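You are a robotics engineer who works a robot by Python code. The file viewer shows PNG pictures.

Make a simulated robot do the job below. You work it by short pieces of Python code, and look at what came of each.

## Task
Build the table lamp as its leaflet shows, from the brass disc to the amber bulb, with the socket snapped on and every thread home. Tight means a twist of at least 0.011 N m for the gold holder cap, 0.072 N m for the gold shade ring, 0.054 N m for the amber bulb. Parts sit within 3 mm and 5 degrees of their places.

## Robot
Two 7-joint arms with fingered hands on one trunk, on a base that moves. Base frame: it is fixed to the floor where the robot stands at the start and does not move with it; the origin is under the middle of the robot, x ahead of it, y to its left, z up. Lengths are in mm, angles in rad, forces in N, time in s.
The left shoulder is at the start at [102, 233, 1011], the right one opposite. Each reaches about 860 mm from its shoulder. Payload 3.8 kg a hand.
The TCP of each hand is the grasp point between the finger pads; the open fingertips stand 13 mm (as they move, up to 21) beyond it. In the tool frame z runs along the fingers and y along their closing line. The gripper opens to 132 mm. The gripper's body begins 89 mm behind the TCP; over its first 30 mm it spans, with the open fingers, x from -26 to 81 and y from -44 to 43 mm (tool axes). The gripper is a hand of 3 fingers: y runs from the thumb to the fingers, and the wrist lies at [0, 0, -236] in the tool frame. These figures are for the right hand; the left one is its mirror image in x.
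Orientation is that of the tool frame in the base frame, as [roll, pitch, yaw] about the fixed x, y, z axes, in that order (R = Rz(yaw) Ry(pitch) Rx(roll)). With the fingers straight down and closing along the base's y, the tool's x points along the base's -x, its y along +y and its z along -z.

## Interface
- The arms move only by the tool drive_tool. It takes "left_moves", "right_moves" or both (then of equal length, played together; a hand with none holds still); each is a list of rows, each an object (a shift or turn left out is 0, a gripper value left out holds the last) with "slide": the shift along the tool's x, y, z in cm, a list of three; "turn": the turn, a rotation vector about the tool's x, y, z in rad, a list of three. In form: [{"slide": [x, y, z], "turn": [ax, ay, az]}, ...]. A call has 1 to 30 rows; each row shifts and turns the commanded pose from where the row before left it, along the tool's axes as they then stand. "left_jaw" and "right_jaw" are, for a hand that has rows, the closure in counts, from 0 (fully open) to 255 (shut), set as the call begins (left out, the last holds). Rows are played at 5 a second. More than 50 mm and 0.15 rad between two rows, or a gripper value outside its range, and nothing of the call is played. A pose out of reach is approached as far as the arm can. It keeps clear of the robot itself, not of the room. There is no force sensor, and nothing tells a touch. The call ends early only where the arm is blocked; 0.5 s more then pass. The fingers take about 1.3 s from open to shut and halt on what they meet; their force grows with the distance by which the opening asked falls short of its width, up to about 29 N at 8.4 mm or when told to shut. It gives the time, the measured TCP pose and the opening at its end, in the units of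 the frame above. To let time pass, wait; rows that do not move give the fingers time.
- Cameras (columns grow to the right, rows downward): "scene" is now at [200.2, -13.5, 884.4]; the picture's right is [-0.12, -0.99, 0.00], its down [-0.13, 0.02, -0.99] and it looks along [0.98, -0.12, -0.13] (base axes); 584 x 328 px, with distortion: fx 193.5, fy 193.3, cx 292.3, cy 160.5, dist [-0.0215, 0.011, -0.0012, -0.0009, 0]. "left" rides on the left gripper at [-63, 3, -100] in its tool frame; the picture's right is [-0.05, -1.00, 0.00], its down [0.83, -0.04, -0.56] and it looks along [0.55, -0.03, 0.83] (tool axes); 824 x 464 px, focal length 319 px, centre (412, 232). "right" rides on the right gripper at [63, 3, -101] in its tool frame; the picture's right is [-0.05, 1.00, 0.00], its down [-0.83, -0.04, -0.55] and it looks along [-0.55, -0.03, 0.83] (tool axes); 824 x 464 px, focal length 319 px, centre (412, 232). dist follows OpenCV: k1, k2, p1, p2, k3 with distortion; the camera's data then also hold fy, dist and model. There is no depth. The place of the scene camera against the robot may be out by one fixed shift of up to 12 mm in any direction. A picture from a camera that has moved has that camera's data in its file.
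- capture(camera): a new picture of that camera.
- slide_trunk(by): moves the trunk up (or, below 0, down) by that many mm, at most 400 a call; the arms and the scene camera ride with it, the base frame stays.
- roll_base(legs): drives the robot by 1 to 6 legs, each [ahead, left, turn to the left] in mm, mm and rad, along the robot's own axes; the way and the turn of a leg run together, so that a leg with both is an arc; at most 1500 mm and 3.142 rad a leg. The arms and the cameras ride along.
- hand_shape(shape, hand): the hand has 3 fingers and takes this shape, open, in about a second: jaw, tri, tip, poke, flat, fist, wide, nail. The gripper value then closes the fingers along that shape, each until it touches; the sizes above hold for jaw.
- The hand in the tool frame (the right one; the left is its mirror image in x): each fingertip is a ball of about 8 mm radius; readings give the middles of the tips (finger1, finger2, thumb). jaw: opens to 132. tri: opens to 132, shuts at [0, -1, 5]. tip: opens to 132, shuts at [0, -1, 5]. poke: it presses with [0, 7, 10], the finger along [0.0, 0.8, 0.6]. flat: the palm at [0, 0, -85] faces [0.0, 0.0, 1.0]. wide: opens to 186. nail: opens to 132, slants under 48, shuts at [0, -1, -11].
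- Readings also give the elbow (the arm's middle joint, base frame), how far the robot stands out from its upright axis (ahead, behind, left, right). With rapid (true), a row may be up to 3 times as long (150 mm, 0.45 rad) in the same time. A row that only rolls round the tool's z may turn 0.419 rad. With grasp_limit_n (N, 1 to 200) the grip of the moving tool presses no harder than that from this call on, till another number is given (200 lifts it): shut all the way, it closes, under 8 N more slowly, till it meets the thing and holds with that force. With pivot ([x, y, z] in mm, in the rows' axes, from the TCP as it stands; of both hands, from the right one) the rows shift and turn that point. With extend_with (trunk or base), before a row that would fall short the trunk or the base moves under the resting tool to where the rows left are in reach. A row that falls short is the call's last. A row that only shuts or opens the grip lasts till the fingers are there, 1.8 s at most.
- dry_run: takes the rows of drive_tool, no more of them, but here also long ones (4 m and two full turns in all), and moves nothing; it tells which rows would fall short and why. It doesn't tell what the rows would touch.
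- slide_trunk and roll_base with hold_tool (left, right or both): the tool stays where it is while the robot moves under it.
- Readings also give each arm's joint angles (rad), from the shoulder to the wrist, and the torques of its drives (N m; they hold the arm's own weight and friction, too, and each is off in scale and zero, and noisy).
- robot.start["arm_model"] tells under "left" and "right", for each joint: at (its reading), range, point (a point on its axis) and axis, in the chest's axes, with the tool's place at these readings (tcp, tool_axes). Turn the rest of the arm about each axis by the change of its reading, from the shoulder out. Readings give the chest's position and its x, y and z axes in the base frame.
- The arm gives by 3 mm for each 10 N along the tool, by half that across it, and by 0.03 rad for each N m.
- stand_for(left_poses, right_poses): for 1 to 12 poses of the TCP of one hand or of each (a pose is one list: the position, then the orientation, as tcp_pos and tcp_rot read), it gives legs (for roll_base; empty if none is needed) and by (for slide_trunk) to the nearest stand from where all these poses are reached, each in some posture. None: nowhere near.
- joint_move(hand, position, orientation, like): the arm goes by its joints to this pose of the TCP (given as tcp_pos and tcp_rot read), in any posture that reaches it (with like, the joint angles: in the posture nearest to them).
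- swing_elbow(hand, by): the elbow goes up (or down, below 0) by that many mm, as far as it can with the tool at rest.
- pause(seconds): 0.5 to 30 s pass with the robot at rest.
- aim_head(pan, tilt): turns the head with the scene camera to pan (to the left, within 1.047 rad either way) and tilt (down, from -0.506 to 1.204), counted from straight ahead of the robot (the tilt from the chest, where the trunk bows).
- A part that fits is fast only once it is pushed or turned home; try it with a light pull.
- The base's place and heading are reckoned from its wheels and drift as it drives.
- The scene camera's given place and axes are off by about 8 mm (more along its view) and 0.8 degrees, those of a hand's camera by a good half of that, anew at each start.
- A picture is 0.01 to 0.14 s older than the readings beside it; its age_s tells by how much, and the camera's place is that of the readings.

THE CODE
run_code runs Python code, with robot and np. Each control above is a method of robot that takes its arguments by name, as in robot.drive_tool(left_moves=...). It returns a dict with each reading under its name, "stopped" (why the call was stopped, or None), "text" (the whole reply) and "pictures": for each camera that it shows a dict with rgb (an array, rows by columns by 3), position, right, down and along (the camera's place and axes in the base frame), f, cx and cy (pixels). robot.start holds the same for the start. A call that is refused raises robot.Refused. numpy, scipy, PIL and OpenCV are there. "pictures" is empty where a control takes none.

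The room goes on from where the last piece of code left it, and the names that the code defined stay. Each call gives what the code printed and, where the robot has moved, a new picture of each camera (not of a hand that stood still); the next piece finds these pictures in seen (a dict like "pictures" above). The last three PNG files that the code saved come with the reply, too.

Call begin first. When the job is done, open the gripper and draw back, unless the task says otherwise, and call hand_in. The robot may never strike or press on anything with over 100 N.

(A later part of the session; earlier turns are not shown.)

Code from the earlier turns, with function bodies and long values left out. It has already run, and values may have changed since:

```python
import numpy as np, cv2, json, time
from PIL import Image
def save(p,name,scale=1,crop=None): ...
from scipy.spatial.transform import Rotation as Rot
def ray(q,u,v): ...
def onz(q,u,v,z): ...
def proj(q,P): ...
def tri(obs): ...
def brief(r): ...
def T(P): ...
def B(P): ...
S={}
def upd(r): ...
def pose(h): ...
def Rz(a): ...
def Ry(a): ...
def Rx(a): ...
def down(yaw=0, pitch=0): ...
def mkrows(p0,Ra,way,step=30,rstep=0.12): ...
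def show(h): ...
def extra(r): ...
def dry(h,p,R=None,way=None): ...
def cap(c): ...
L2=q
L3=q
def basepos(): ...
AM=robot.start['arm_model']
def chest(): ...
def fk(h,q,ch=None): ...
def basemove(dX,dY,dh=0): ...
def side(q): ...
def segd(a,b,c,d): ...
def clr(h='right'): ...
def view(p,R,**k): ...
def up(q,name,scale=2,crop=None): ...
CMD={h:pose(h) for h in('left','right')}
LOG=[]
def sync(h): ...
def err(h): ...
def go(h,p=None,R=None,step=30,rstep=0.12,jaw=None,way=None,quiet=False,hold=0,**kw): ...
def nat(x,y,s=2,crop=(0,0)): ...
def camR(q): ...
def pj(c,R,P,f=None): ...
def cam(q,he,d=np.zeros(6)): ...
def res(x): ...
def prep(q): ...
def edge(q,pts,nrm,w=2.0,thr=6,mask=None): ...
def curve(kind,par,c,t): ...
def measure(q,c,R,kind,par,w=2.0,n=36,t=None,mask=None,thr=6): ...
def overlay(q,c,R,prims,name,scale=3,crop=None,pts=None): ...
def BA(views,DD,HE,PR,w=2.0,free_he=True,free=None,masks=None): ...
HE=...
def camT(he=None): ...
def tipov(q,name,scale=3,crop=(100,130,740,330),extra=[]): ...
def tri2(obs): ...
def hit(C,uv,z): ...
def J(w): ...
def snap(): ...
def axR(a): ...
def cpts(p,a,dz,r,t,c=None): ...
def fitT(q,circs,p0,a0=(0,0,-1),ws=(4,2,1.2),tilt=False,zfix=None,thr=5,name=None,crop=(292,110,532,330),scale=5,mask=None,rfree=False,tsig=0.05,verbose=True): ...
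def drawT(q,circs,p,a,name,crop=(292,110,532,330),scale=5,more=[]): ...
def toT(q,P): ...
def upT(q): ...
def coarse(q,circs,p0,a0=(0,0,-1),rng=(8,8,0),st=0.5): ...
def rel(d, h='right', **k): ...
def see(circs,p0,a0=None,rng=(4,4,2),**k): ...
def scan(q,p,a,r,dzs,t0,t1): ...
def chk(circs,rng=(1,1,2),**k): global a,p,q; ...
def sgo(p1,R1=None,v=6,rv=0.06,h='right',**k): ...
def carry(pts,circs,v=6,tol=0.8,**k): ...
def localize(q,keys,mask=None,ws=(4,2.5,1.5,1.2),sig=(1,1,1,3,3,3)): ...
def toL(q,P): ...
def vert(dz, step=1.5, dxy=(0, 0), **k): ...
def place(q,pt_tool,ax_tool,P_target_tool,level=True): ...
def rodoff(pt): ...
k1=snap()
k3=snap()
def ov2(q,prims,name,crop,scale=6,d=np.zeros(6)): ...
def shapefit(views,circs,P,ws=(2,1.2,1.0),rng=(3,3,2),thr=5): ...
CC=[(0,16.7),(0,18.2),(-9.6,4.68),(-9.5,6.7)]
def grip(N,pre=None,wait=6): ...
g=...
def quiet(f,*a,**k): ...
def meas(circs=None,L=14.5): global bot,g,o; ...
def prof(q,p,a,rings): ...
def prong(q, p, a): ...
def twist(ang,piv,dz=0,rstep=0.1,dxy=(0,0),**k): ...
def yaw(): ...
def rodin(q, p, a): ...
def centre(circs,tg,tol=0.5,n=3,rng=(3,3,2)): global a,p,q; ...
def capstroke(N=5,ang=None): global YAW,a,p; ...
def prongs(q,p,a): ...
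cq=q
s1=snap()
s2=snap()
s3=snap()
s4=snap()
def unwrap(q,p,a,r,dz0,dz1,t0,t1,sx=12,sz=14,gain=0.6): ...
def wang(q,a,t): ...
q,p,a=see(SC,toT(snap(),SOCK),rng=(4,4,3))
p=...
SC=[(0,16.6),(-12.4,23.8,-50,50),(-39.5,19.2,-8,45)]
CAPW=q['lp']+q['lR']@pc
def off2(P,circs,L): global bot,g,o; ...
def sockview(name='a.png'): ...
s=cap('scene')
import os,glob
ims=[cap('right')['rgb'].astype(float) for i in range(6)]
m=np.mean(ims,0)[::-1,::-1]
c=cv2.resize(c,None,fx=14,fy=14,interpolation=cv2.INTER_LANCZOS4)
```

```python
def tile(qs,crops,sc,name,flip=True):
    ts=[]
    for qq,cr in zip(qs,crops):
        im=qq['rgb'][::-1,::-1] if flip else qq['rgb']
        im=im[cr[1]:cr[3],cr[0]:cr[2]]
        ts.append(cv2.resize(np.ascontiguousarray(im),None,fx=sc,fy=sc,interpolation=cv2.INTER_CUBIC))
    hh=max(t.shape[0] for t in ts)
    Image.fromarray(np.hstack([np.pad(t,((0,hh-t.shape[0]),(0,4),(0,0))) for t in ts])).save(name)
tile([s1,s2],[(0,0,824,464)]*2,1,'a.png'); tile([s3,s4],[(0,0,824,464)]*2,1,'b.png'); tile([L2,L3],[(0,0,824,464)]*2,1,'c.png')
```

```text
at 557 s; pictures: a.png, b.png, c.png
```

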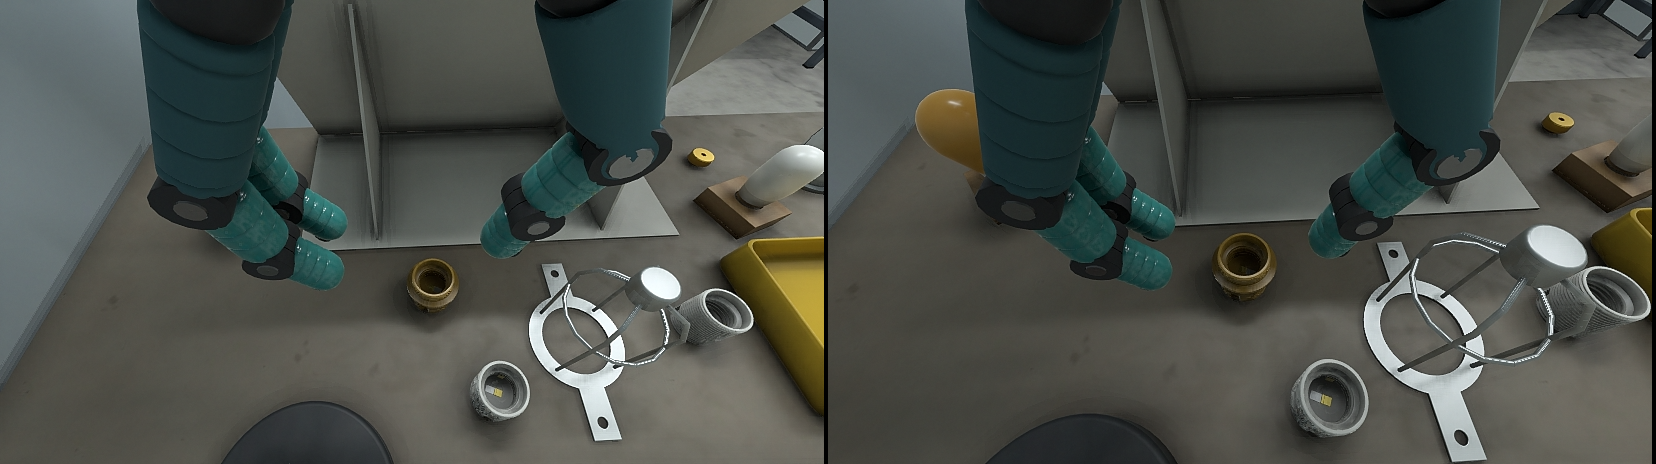

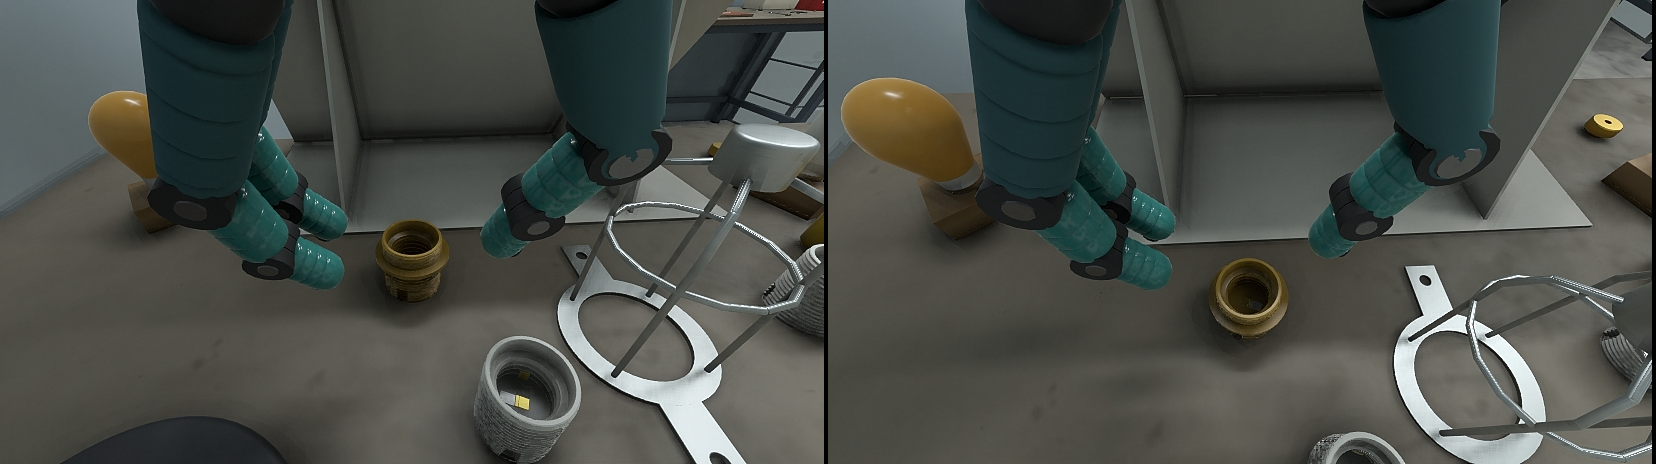

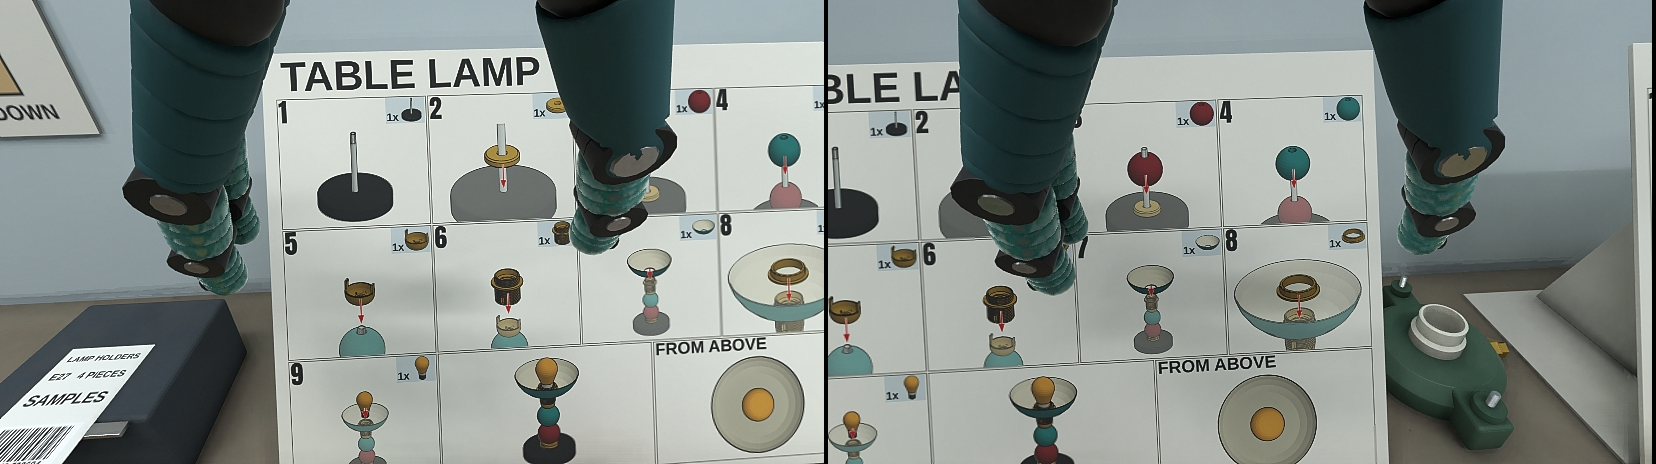

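```python
def zoom(qq,cr,sc,name,g=0.6,top=200,flip=True):
    im=qq['rgb'][::-1,::-1] if flip else qq['rgb']
    c=cv2.resize(im[cr[1]:cr[3],cr[0]:cr[2]].astype(float),None,fx=sc,fy=sc,interpolation=cv2.INTER_LANCZOS4)
    Image.fromarray((255*(np.clip(c/top,0,1))**g).astype(np.uint8)).save(name)
zoom(s3,(365,210,460,315),9,'a.png',0.6,160)
zoom(L2,(330,220,580,360),6,'b.png',0.8,255)
zoom(k3,(330,180,500,330),6,'c.png',0.7,200)
```

```text
at 557 s; pictures: a.png, b.png, c.png
```

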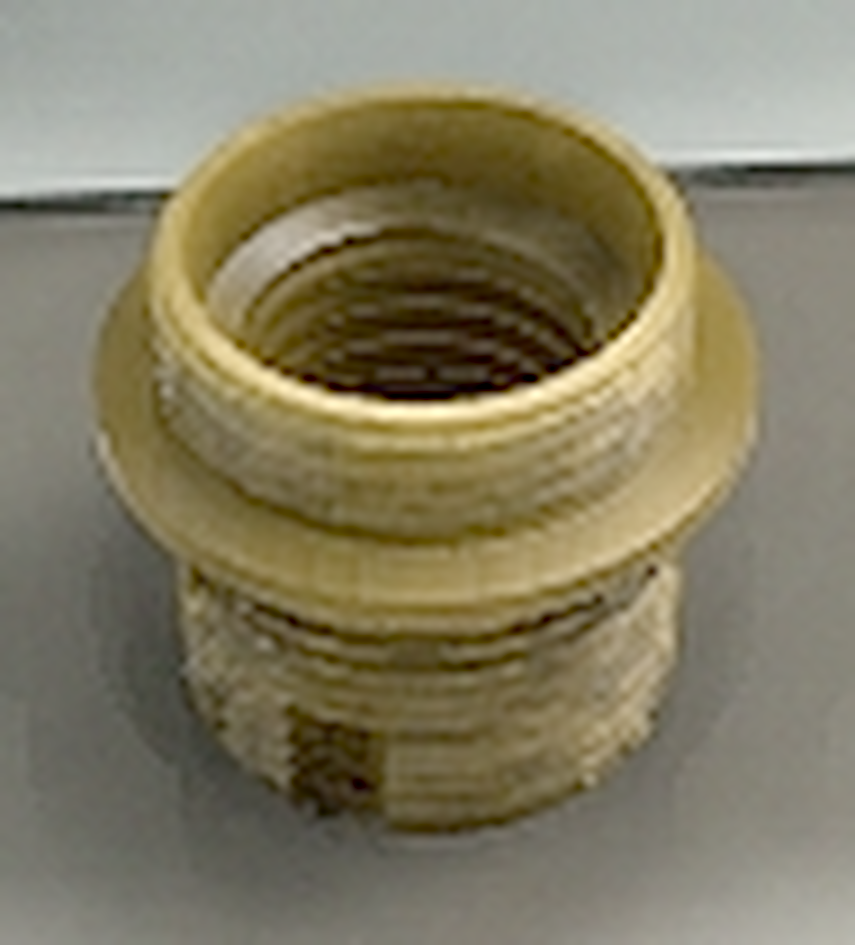

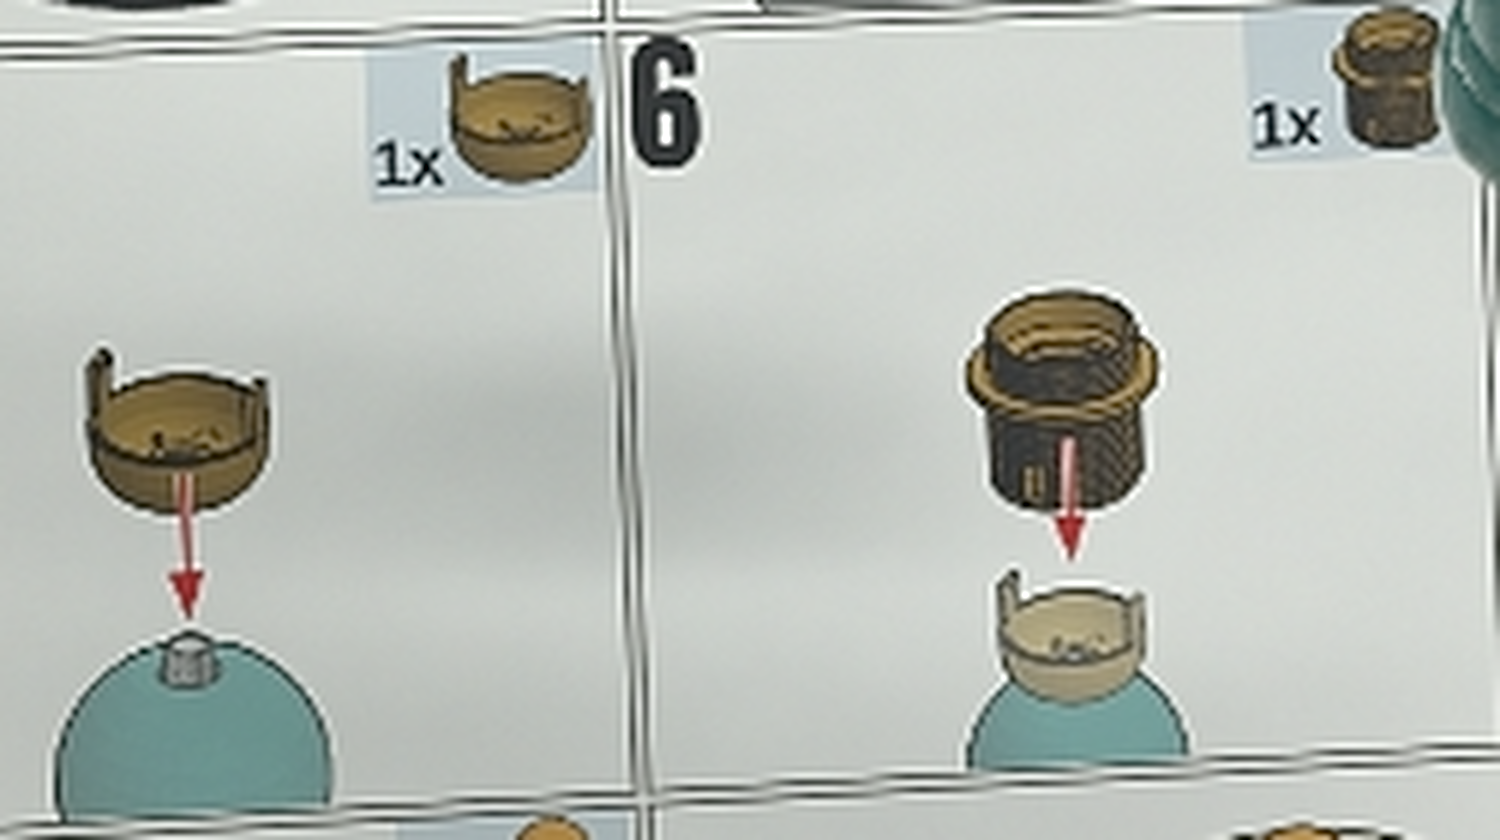

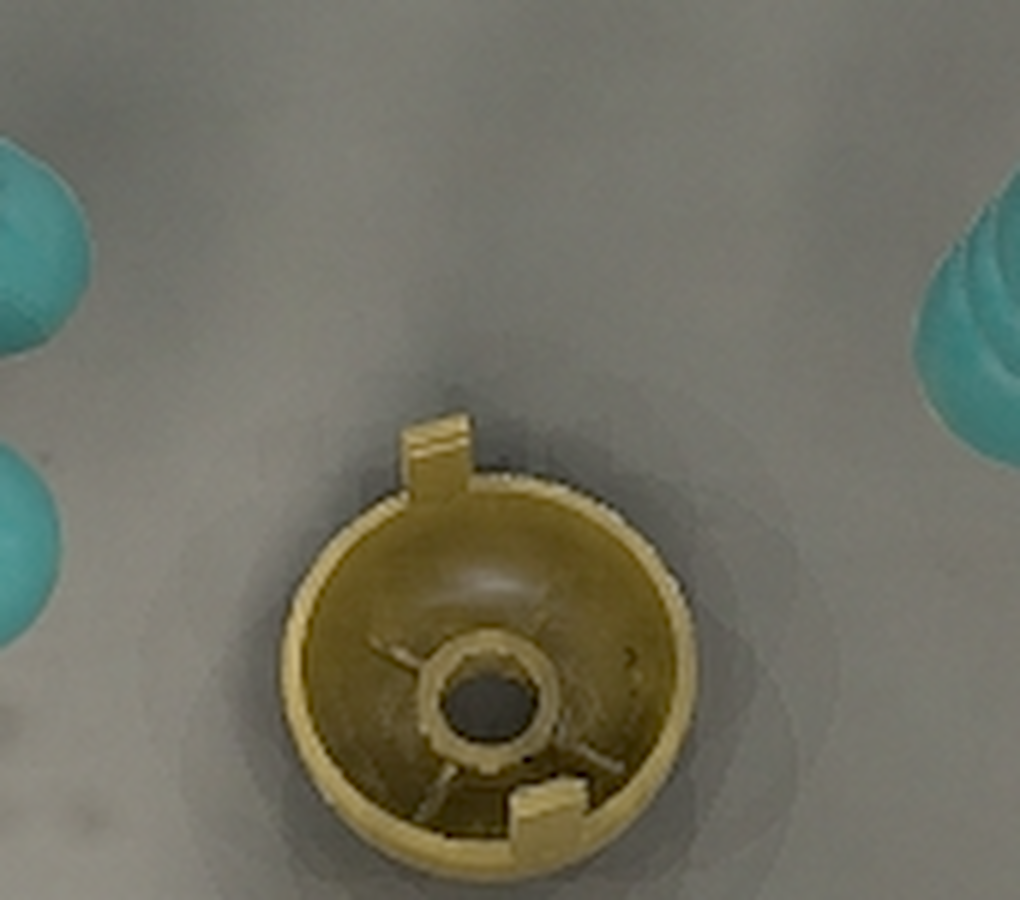

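```python
go('right',jaw=255,grasp_limit_n=25,quiet=True,hold=2); off2(CAPW,SC,39.5)
for i in range(4):
    if g<12: break
    vert(-1.0,quiet=True,hold=1); off2(CAPW,SC,39.5)
sockview('a.png'); zoom(q,(375,285,455,335),14,'b.png',0.7,200)
```

```text
t=557.5 off [0.08, -0.51] gap 14.83 in hand [-0.21, 0.23, 1.26] tilt [0.009, 0.003] w 32.0 tq [4.68, 8.24, 2.88, -0.38, -0.07, 0.35, 0.07] dz 5.4
  t=558.0 off [-0.01, -0.5] gap 14.97 in hand [-0.18, 0.28, 1.17] tilt [0.009, 0.003] w 32.0 tq [4.12, 6.95, 2.56, -0.44, -0.07, 0.32, 0.04] dz 6.4
  t=558.5 off [-0.02, -0.47] gap 15.05 in hand [-0.13, 0.32, 1.0] tilt [0.01, 0.004] w 32.0 tq [2.9, 5.47, 1.74, -0.33, -0.09, 0.4, 0.06] dz 7.3
  t=559.0 off [-0.04, -0.47] gap 15.08 in hand [-0.12, 0.32, 0.97] tilt [0.01, 0.005] w 32.0 tq [3.23, 6.29, 1.69, -0.12, -0.06, 0.45, 0.05] dz 8.3
  t=559.5 off [0.03, -0.52] gap 15.00 in hand [-0.17, 0.33, 1.01] tilt [0.01, 0.006] w 31.9 tq [2.53, 5.06, 1.37, -0.18, -0.07, 0.45, 0.06] dz 9.2
at 560 s; pictures: scene, a.png, b.png
```

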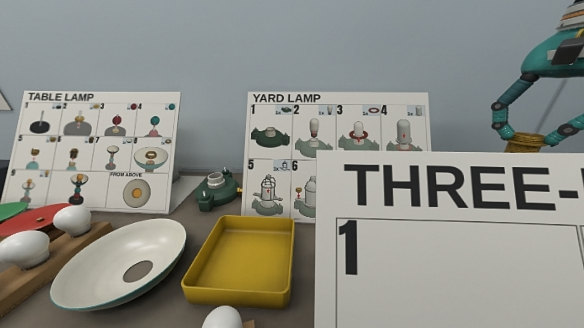

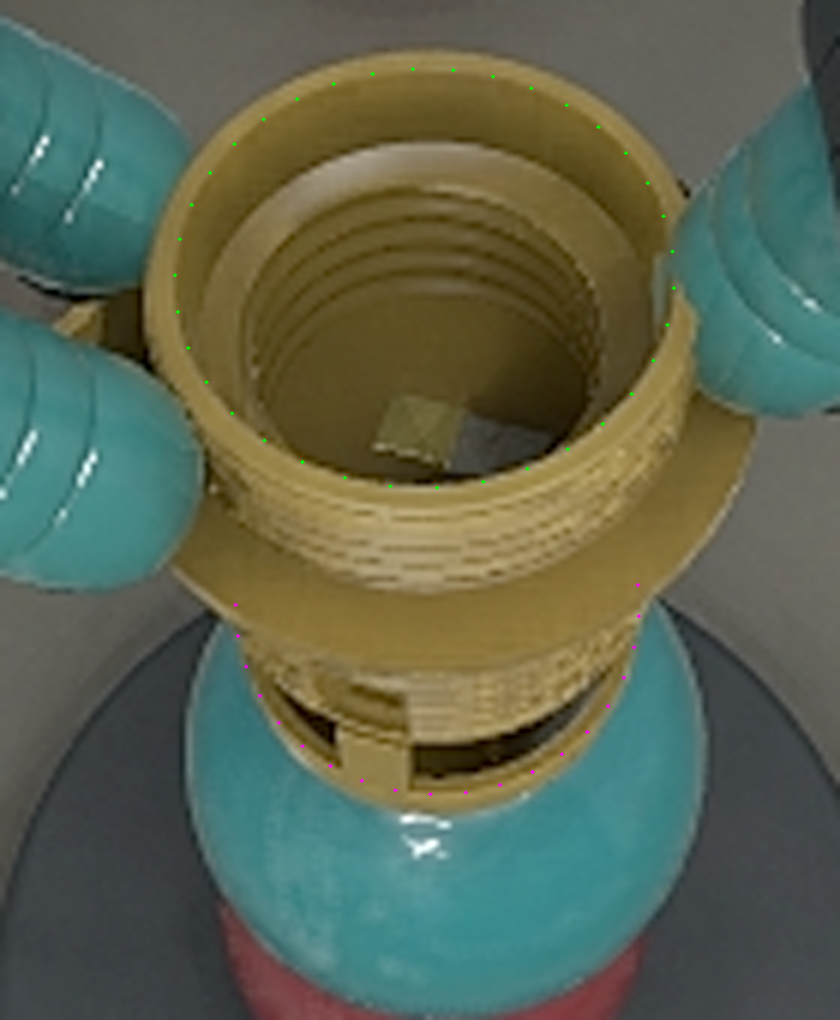

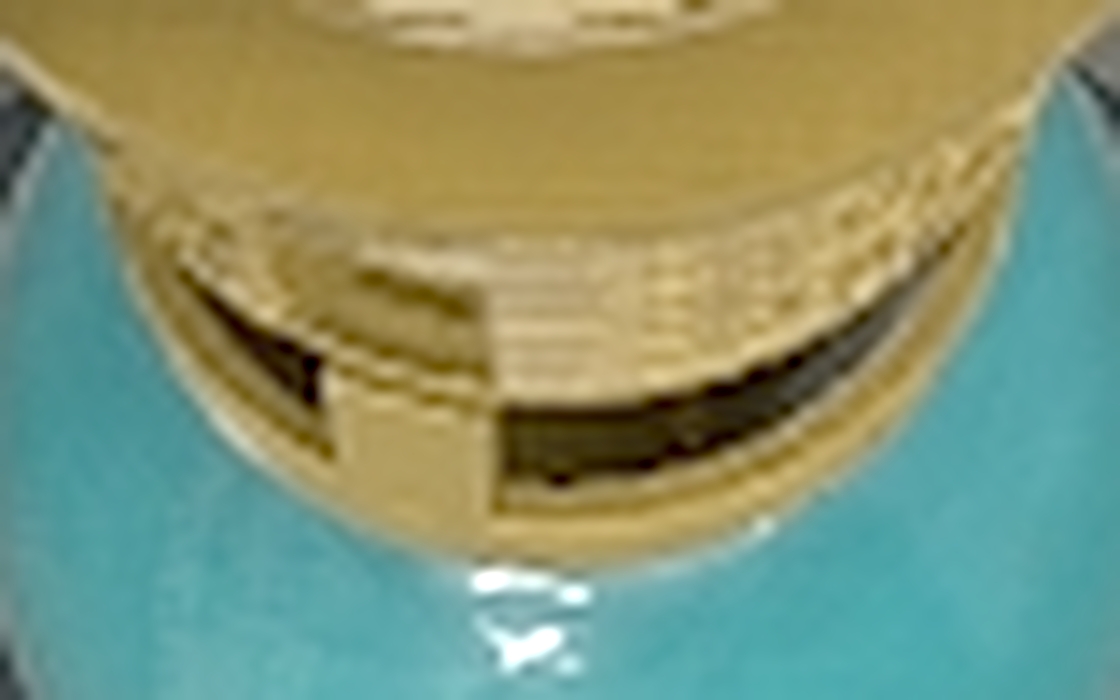

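```python
def jac(h,qq=None):
    qq=np.array(S[h+'_joint angles'] if qq is None else qq,float); P0,R0_=fk(h,qq); Jm=np.zeros((6,7))
    for i in range(7):
        d=qq.copy(); d[i]+=1e-4; P,R=fk(h,d)
        Jm[:3,i]=(P[-1]-P0[-1])/1e-4/1000; Jm[3:,i]=Rot.from_matrix(R@R0_.T).as_rotvec()/1e-4
    return Jm
Jm=jac('right'); np.set_printoptions(precision=3,suppress=True); print(Jm)
t0=np.mean([l[6] for l in LOG[-14:-10]],0)
for l in LOG[-10:]:
    d=np.array(l[6])-t0
    sg=np.array([.5,.5,.25,.15,.07,.07,.03])
    Fz=np.linalg.lstsq((Jm[2]/sg)[:,None],d/sg,rcond=None)[0]
    F3=np.linalg.lstsq((Jm[:3].T/sg[:,None]),d/sg,rcond=None)[0]
    print('dz %.1f'%(l[3][0][2]-l[1][2]),Fz,F3)
np.set_printoptions(precision=1)
```

```text
[[ 0.233  0.     0.21  -0.199 -0.118  0.204  0.   ]
 [ 0.223 -0.431  0.201  0.268  0.2    0.12   0.   ]
 [ 0.352  0.277  0.319 -0.07   0.001  0.003  0.   ]
 [ 0.394 -0.498  0.469  0.029  0.849  0.508  0.009]
 [-0.872 -0.469 -0.853  0.274  0.501 -0.861  0.01 ]
 [ 0.292 -0.73   0.229  0.961 -0.168 -0.004 -1.   ]]
dz 1.7 [-1.054] [ 0.209 -0.12  -1.215]
dz 2.7 [-2.778] [ 1.186  0.037 -3.733]
dz 3.6 [-6.193] [ 1.018  0.387 -7.031]
dz 4.5 [-7.905] [ 1.126  0.501 -8.836]
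dz 5.5 [-7.61] [ 0.835  0.633 -8.314]
dz 5.4 [-7.568] [ 0.816  0.594 -8.254]
dz 6.4 [-8.957] [ 0.864  0.563 -9.68 ]
dz 7.3 [-11.914] [  1.308   0.709 -13.001]
dz 8.3 [-11.726] [  1.272   0.935 -12.796]
dz 9.2 [-13.158] [  1.44    0.921 -14.363]
at 560 s; pictures: none, as the robot has not moved
```

```python
T0=t0
def force(t0=None):
    Jm=jac('right'); d=np.array(S['right_joint torques'])-(T0 if t0 is None else t0); sg=np.array([.5,.5,.25,.15,.07,.07,.03])
    return np.linalg.lstsq((Jm[:3].T/sg[:,None]),d/sg,rcond=None)[0]
for i in range(6):
    if g<12: break
    vert(-1.0,quiet=True,hold=1); off2(CAPW,SC,39.5); print('    F',force())
sockview('a.png'); zoom(q,(375,285,455,335),14,'b.png',0.7,200)
```

```text
t=560.0 off [0.07, -0.39] gap 14.96 in hand [-0.17, 0.45, 0.95] tilt [0.008, 0.009] w 32.6 tq [1.72, 5.38, 0.96, -0.27, -0.22, 0.54, 0.04] dz 10.7
    F [  2.    0.5 -15.8]
  t=560.5 off [0.22, -1.02] gap 14.89 in hand [-0.3, 1.92, 0.54] tilt [-0.003, 0.03] w 32.6 tq [1.39, 3.72, 0.68, -0.11, -0.09, 0.46, 0.04] dz 11.3
    F [  1.7   0.9 -17.1]
  t=561.0 off [0.21, -0.87] gap 14.94 in hand [-0.54, 2.69, 0.17] tilt [-0.013, 0.066] w 33.1 tq [0.87, 3.25, 0.3, 0.08, -0.03, 0.46, 0.07] dz 10.6
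    F [  1.5   1.2 -18.4]
  t=561.5 off [0.06, -0.96] gap 14.97 in hand [-0.6, 3.02, -0.17] tilt [-0.018, 0.078] w 32.6 tq [0.48, 3.97, 0.09, 0.53, 0.18, 0.34, 0.07] dz 11.4
    F [  0.6   1.6 -18.5]
  t=562.0 off [-0.02, -0.71] gap 15.02 in hand [-0.63, 3.06, -0.15] tilt [-0.018, 0.084] w 32.9 tq [0.1, 2.59, -0.23, 0.5, 0.13, 0.35, 0.07] dz 12.4
    F [  0.9   1.6 -20.1]
  t=562.5 off [0.09, -0.79] gap 14.84 in hand [-0.65, 3.12, -0.15] tilt [-0.018, 0.082] w 33.1 tq [-0.42, 1.93, -0.64, 0.59, 0.15, 0.41, 0.07] dz 13.3
    F [  1.1   1.8 -21.7]
at 563 s; pictures: scene, a.png, b.png
```

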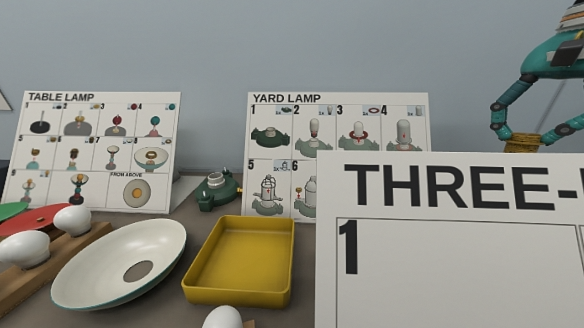

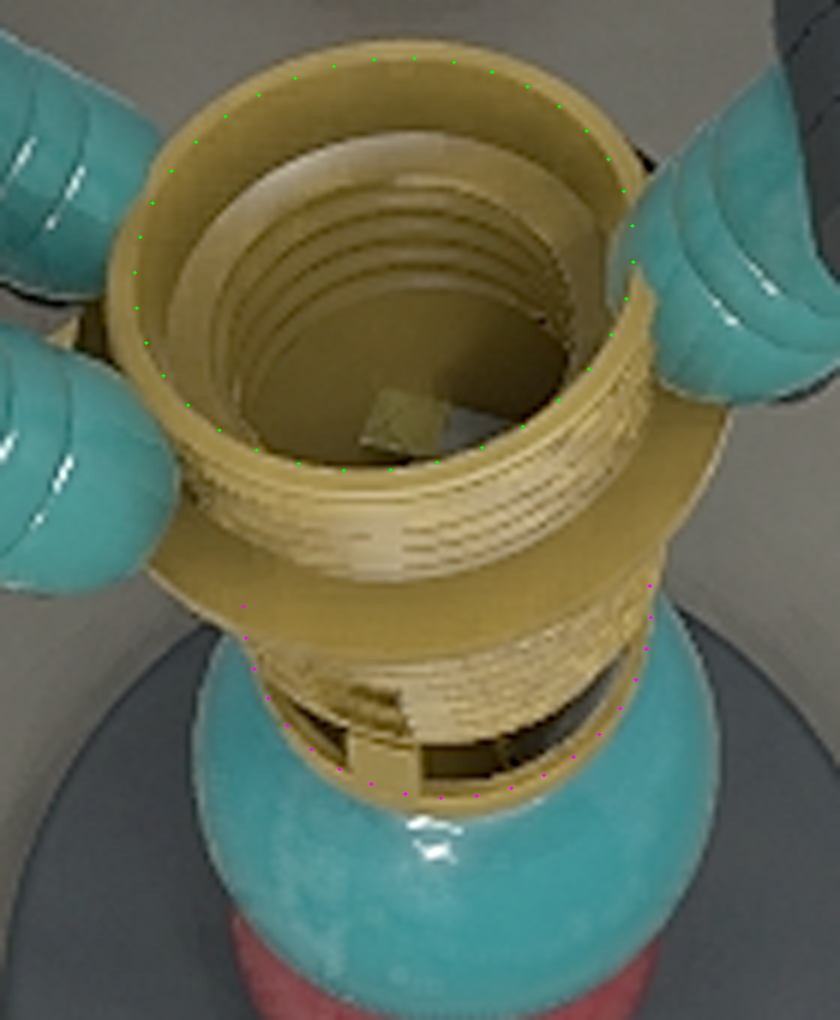

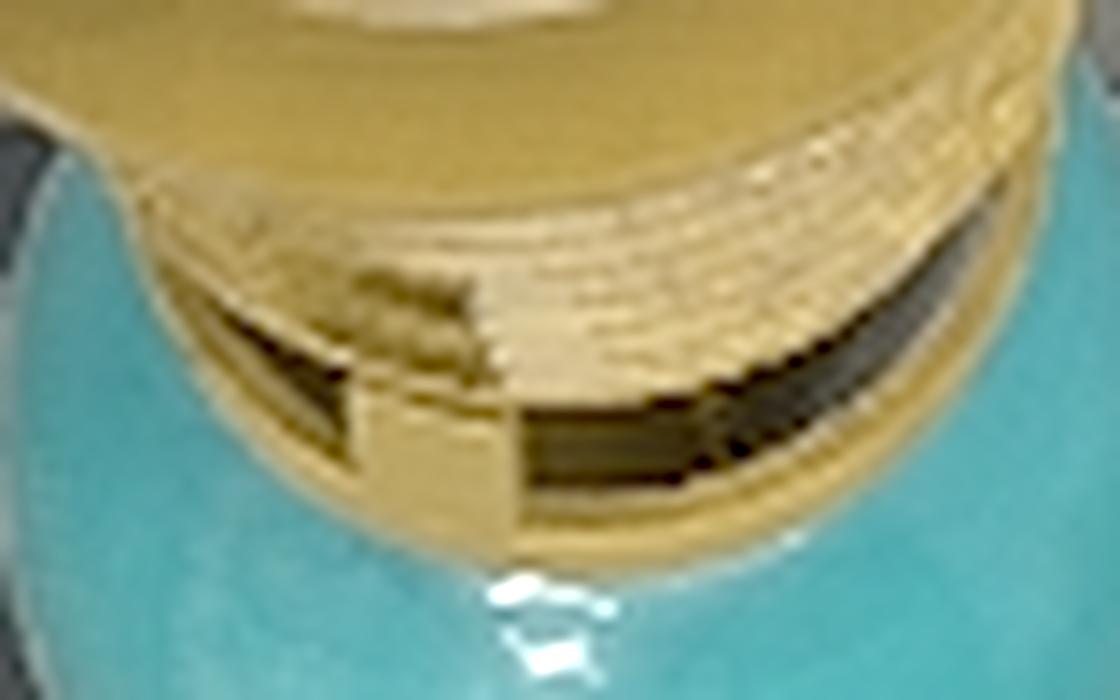

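```python
for dz in (5,5,3,3):
    vert(dz,quiet=True,hold=1); off2(CAPW,SC,39.5); print('    F',force())
sockview('a.png'); zoom(q,(375,285,455,335),14,'b.png',0.7,200)
```

```text
t=563.6 off [0.13, -0.68] gap 15.21 in hand [-0.64, 3.23, -0.11] tilt [-0.019, 0.086] w 32.7 tq [2.23, 5.84, 1.24, 0.24, 0.13, 0.17, 0.08] dz 8.5
    F [ -0.1   1.1 -13.7]
  t=564.7 off [0.04, -0.77] gap 15.05 in hand [-0.79, 3.26, 0.13] tilt [-0.015, 0.083] w 32.3 tq [4.92, 7.32, 2.95, -0.11, 0.42, -0.18, 0.07] dz 3.7
    F [-1.9  1.1 -6.6]
  t=565.4 off [0.04, -0.66] gap 15.11 in hand [-0.69, 3.36, 0.22] tilt [-0.017, 0.083] w 32.5 tq [5.87, 10.08, 3.93, -0.48, 0.14, -0.14, 0.07] dz 0.9
    F [-1.5  0.2 -3. ]
  t=566.3 off [-1.03, 0.9] gap 16.50 in hand [-0.7, 3.03, 0.47] tilt [-0.019, 0.079] w 31.3 tq [7.96, 11.05, 5.1, -1.24, -0.04, 0.1, 0.05] dz -0.6
    F [-0.1 -0.2  0.7]
at 566 s; pictures: scene, a.png, b.png
```

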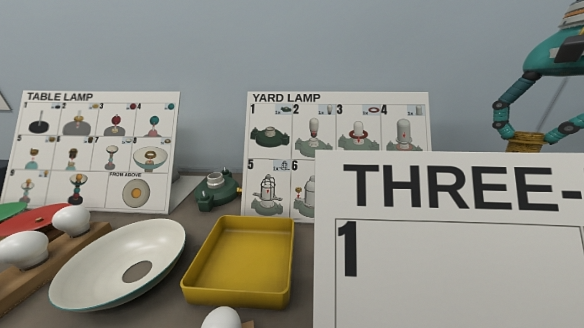

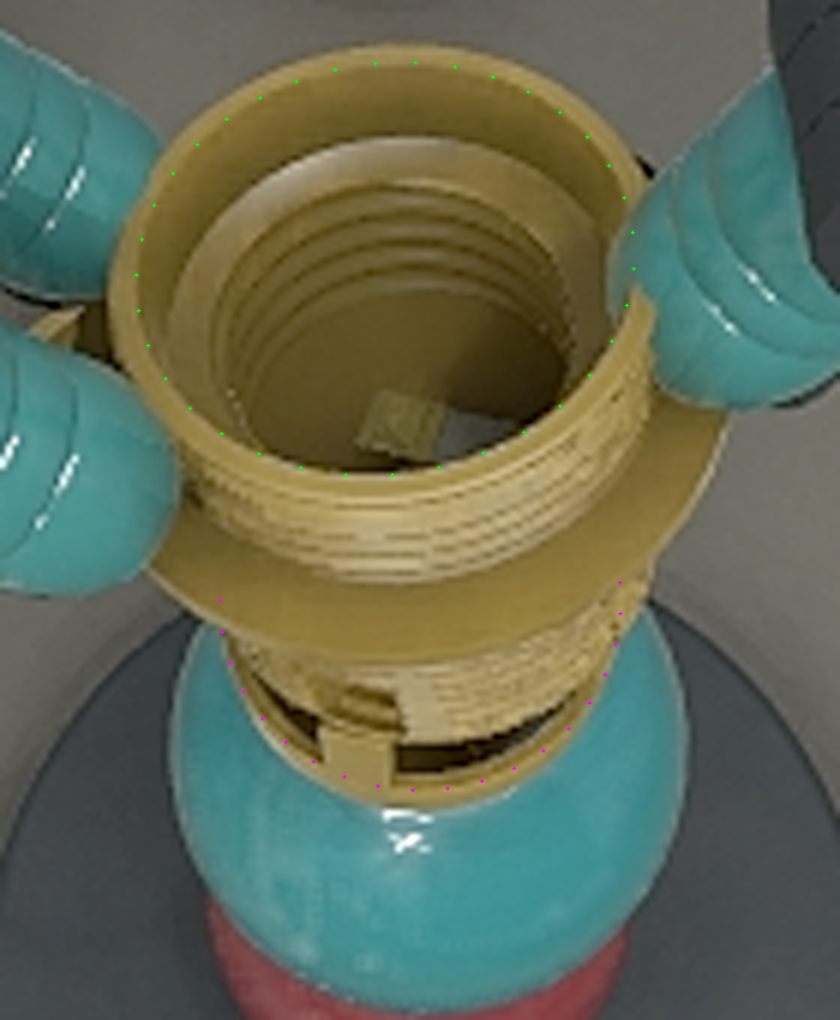

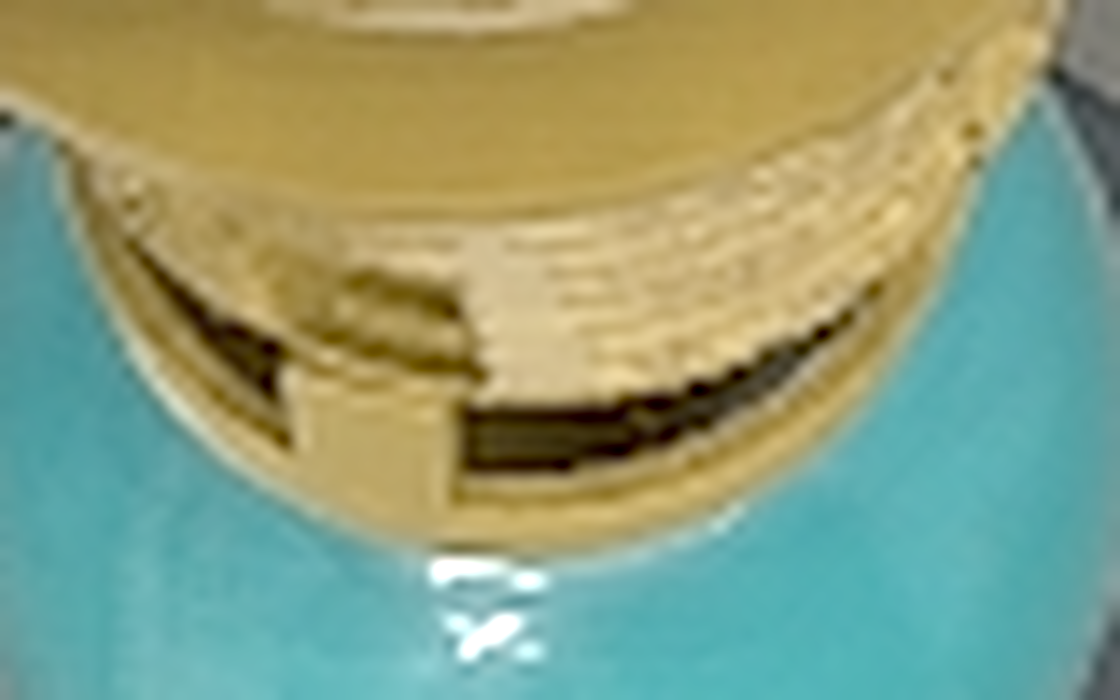

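```python
print(CC); zoom(s3,(460,330,600,464),7,'a.png',0.8,220); zoom(k1,(0,0,824,464),2,'b.png',0.8,220); zoom(cq,(330,180,500,330),6,'c.png',0.7,200)
```

```text
[(0, 16.7), (0, 18.2), (-9.6, 4.68), (-9.5, 6.7)]
at 566 s; pictures: a.png, b.png, c.png
```

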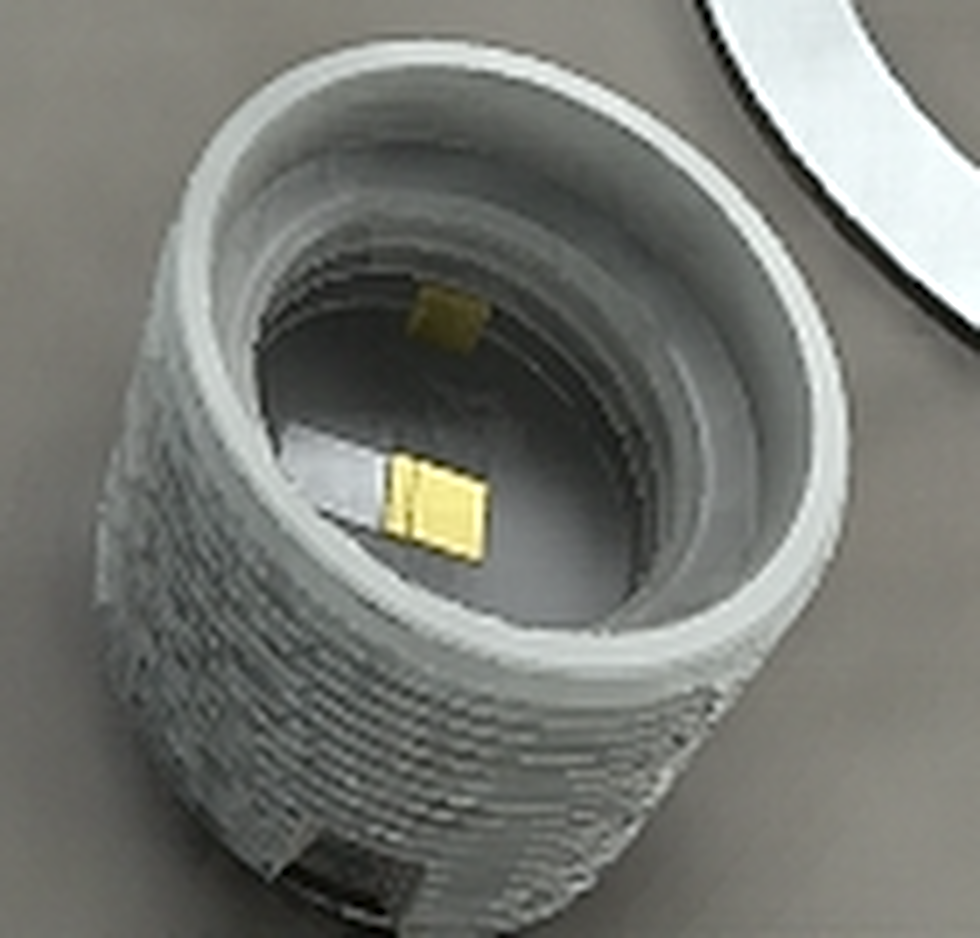

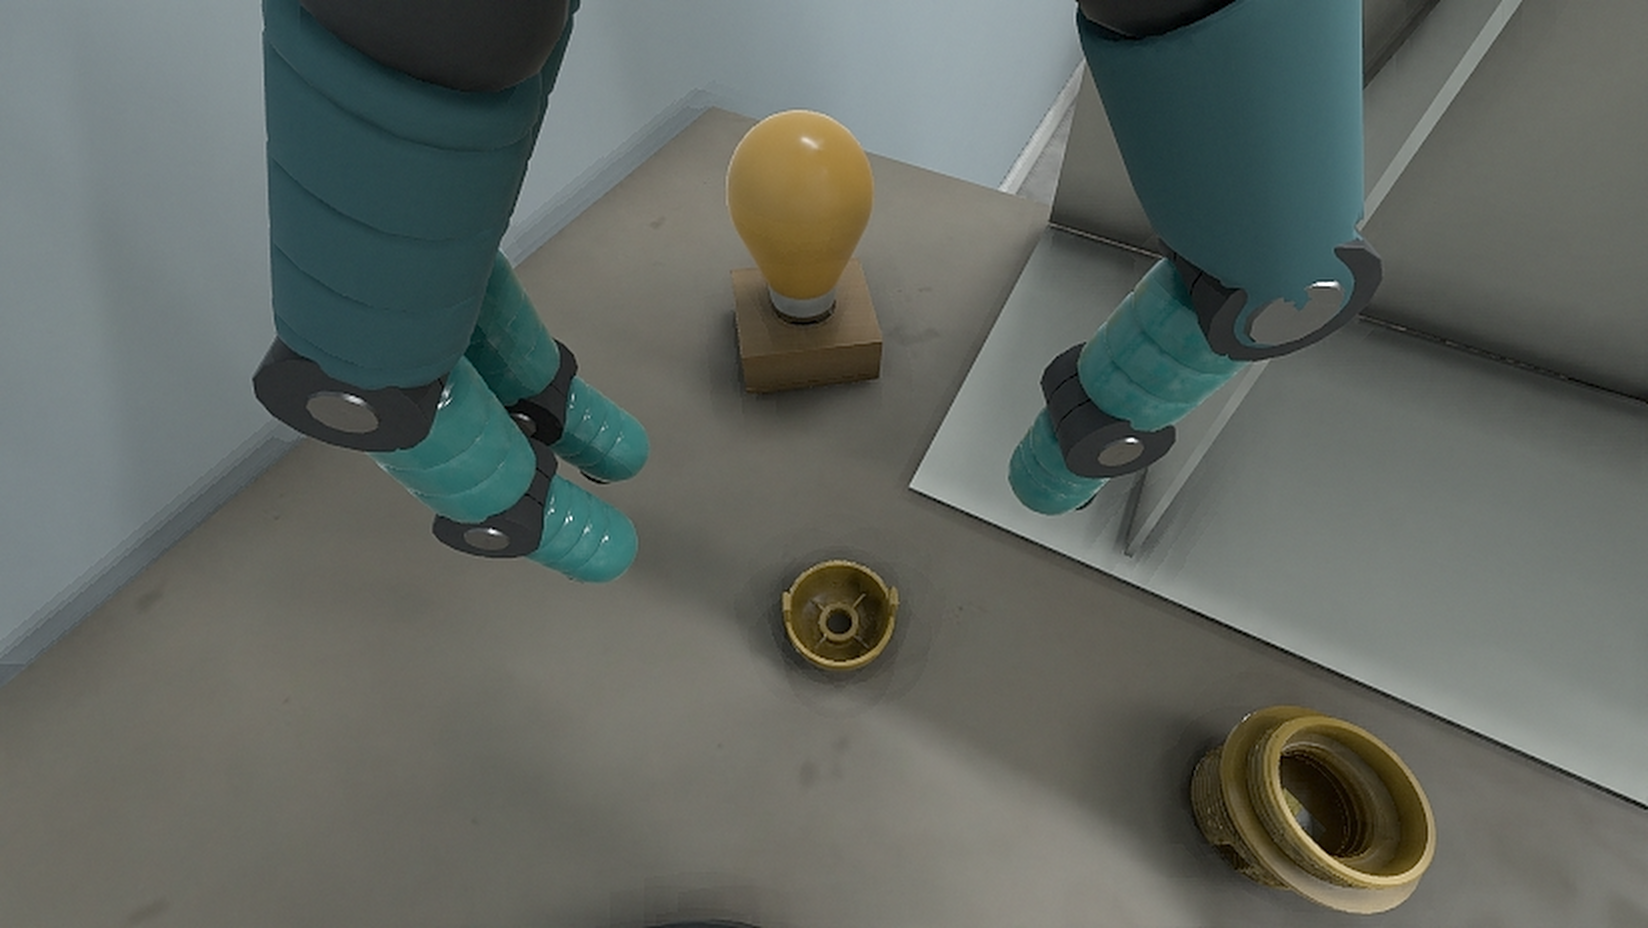

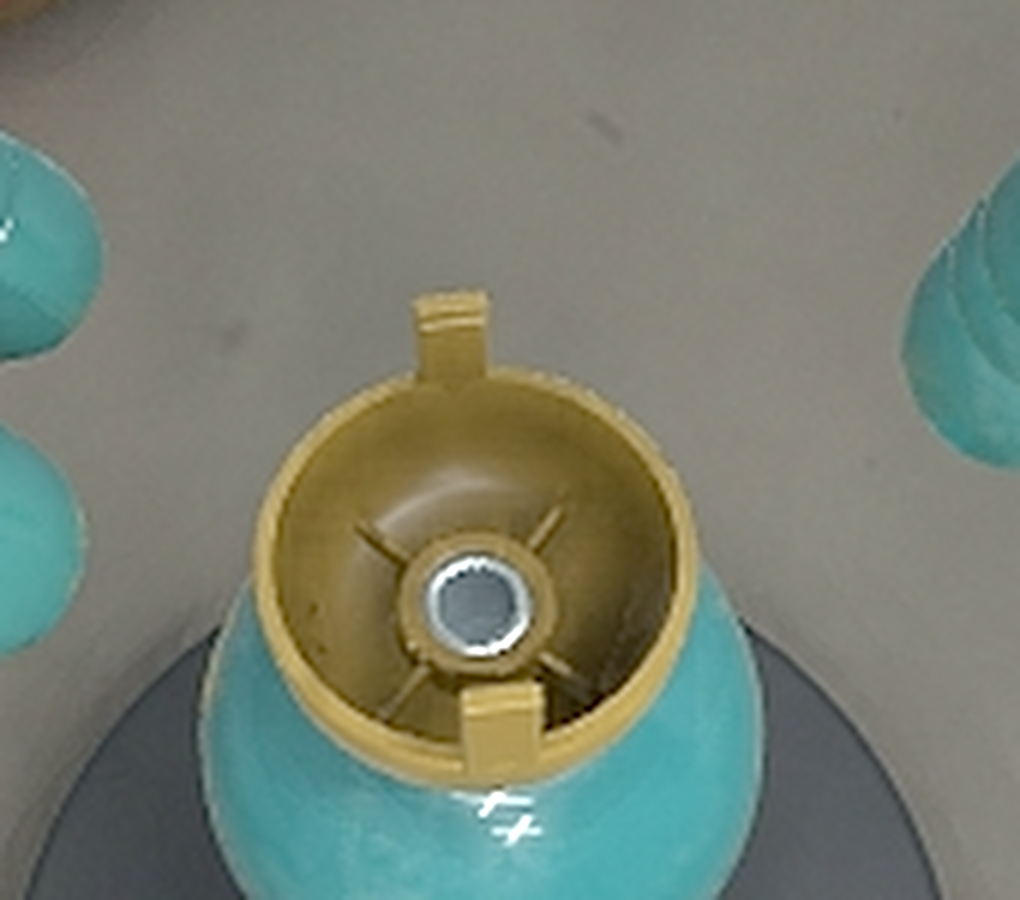

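```python
vert(20,step=4,quiet=True); quiet(chk,SC); print(p,a)
print(fk('right',S['right_joint angles'])[0]); print(fk('left',S['left_joint angles'])[0])
s=cap('scene'); print(T(s['position']))
print(HE)
for h in ('left','right'): print(h,AM[h]['range'])
```

```text
[-0.5  3.   0.3] [-0.   0.1 -1. ]
[[  414.7 -1019.   1169.4]
 [  456.6 -1073.3  1176.3]
 [  501.  -1156.1  1199.4]
 [  631.  -1336.   1250.3]
 [  727.8 -1312.9  1246.1]
 [  901.5 -1211.8  1222.4]
 [  901.7 -1211.4  1167.5]
 [  902.2 -1209.8   986.1]]
[[ 289.3 -694.6 1169.4]
 [ 287.5 -626.8 1182. ]
 [ 262.8 -537.1 1208.7]
 [ 233.9 -321.1 1273.9]
 [ 328.9 -293.  1285.6]
 [ 531.1 -293.5 1292. ]
 [ 531.3 -317.2 1242.3]
 [ 531.9 -395.2 1078.6]]
[-336.8 -926.9 1053.5]
[ 6.7  0.1 -4.8 -0.6  2.8 -4.6]
left [[-1.15192, 2.96706], [-0.40143, 2.56563], [-2.56563, 2.56563], [0.03491, 2.51327], [-2.86234, 2.86234], [-2.00713, 2.00713], [-3.00197, 3.00197]]
right [[-1.15192, 2.96706], [-0.40143, 2.56563], [-2.56563, 2.56563], [0.03491, 2.51327], [-2.86234, 2.86234], [-2.00713, 2.00713], [-3.00197, 3.00197]]
at 568 s; pictures: scene, right
```

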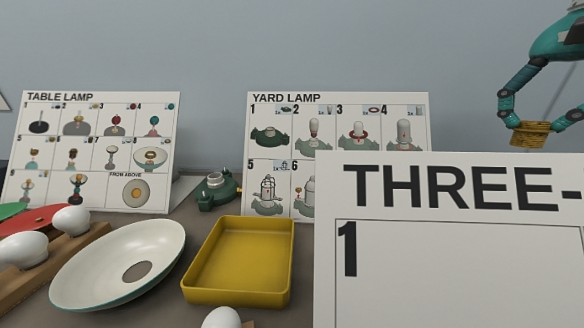

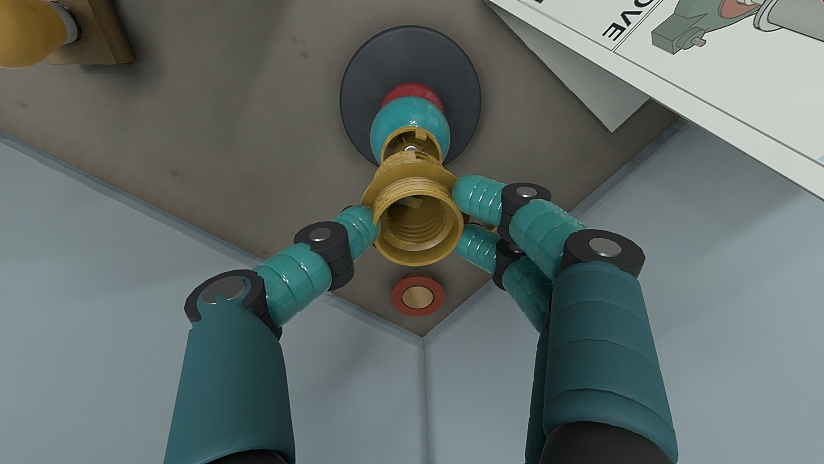

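```python
RS=CMD['right'][1].copy()
zR=np.array([0.1,0.62,-0.78]); zR/=np.linalg.norm(zR)
ax=np.cross([0,0,-1.],zR); RI=Rot.from_rotvec(ax/np.linalg.norm(ax)*np.arccos(-zR[2])).as_matrix()@RS
wayR=[(np.array([895,-1200,1060.]),RS),(np.array([796,-887,1134.]),RI)]
dry('right',None,way=wayR)
sync('left')
wayL=[(np.array([700,-600,1120.]),down(np.pi/2,-0.8)),(np.array([800,-780,1094.]),down(np.pi/2,-1.0))]
dry('left',None,way=wayL)
```

```text
every row is in reach
right fingertips at the last pose, as now bent (base frame): [[1173.0, 148.0, 1148.0], [1194.0, 153.0, 1138.0], [1183.0, 109.0, 1123.0]]
every row is in reach
left fingertips at the last pose, as now bent (base frame): [[1055.0, 133.0, 1082.0], [1066.0, 125.0, 1102.0], [1147.0, 250.0, 1093.0]]
at 568 s; pictures: scene
```

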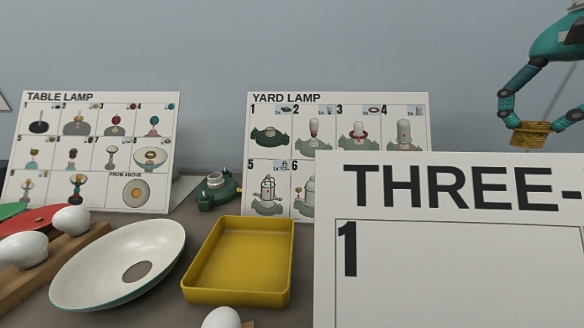

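```python
sgo(wayR[0][0],v=10); quiet(chk,SC); print(p,a); clr()
sgo((wayR[0][0]+wayR[1][0])/2+[0,0,10],Rot.from_rotvec(ax/np.linalg.norm(ax)*0.33).as_matrix()@RS,v=15); quiet(chk,SC); print(p,a); clr()
sgo(wayR[1][0],RI,v=15); quiet(chk,SC); print(p,a); clr()
go('left',way=wayL,step=25); clr('left')
ql=cap('left'); up(ql,'a.png',2)
```

```text
right t=570.4 p [  894.5 -1199.7  1058.2] err [-0.5  0.3 -1.8] rerr(mrad) [ 1.9 -0.7 -0.4] w 31.0 q [1.185, 1.812, -0.881, 1.63, 1.847, -1.642, -0.145]
[-0.8  3.1  0.7] [-0.   0.1 -1. ]
   elbow [  626.2 -1335.   1264.4] wrist [  892.1 -1202.1  1295.7] leaflet d: upper 221 fore 248 hand 241 chest [ 333.6 -863.9 1173.1]
right t=574.6 p [  842.1 -1044.1  1103.3] err [-3.4 -0.6 -3.7] rerr(mrad) [-0.5  3.4 -1.5] w 31.0 q [1.288, 1.803, -0.826, 1.922, 2.08, -1.422, 0.194]
[-1.2  3.2  1.3] [-0.   0.1 -1. ]
   elbow [  626.1 -1332.1  1273.8] wrist [  830.5 -1120.6  1327.5] leaflet d: upper 228 fore 257 hand 206 chest [ 332.2 -864.2 1174.9]
right t=578.9 p [ 794.  -887.5 1133.4] err [-2.  -0.5 -0.6] rerr(mrad) [-0.1 -4.2 -1.7] w 31.0 q [1.323, 1.639, -0.738, 2.173, 2.007, -1.058, 0.586]
[-1.2  4.4  1.2] [ 0.   0.1 -1. ]
   elbow [  666.2 -1307.9  1254.6] wrist [  769.4 -1034.   1315.8] leaflet d: upper 209 fore 232 hand 179 chest [ 332.2 -864.2 1174.9]
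left t=583.5 p [ 799.1 -778.8 1092.1] err [-0.9  1.2 -1.9] rerr(mrad) [-1.   0.9 -1.5] w 132.0 q [1.599, 0.714, -1.126, 1.391, -0.752, 1.121, 0.473]
   elbow [ 541.6 -428.1 1186.8] wrist [ 797.6 -579.4 1218.6] leaflet d: upper 416 fore 351 hand 172 chest [ 331.8 -864.  1175.1]
at 583 s; pictures: scene, right, left, a.png
```

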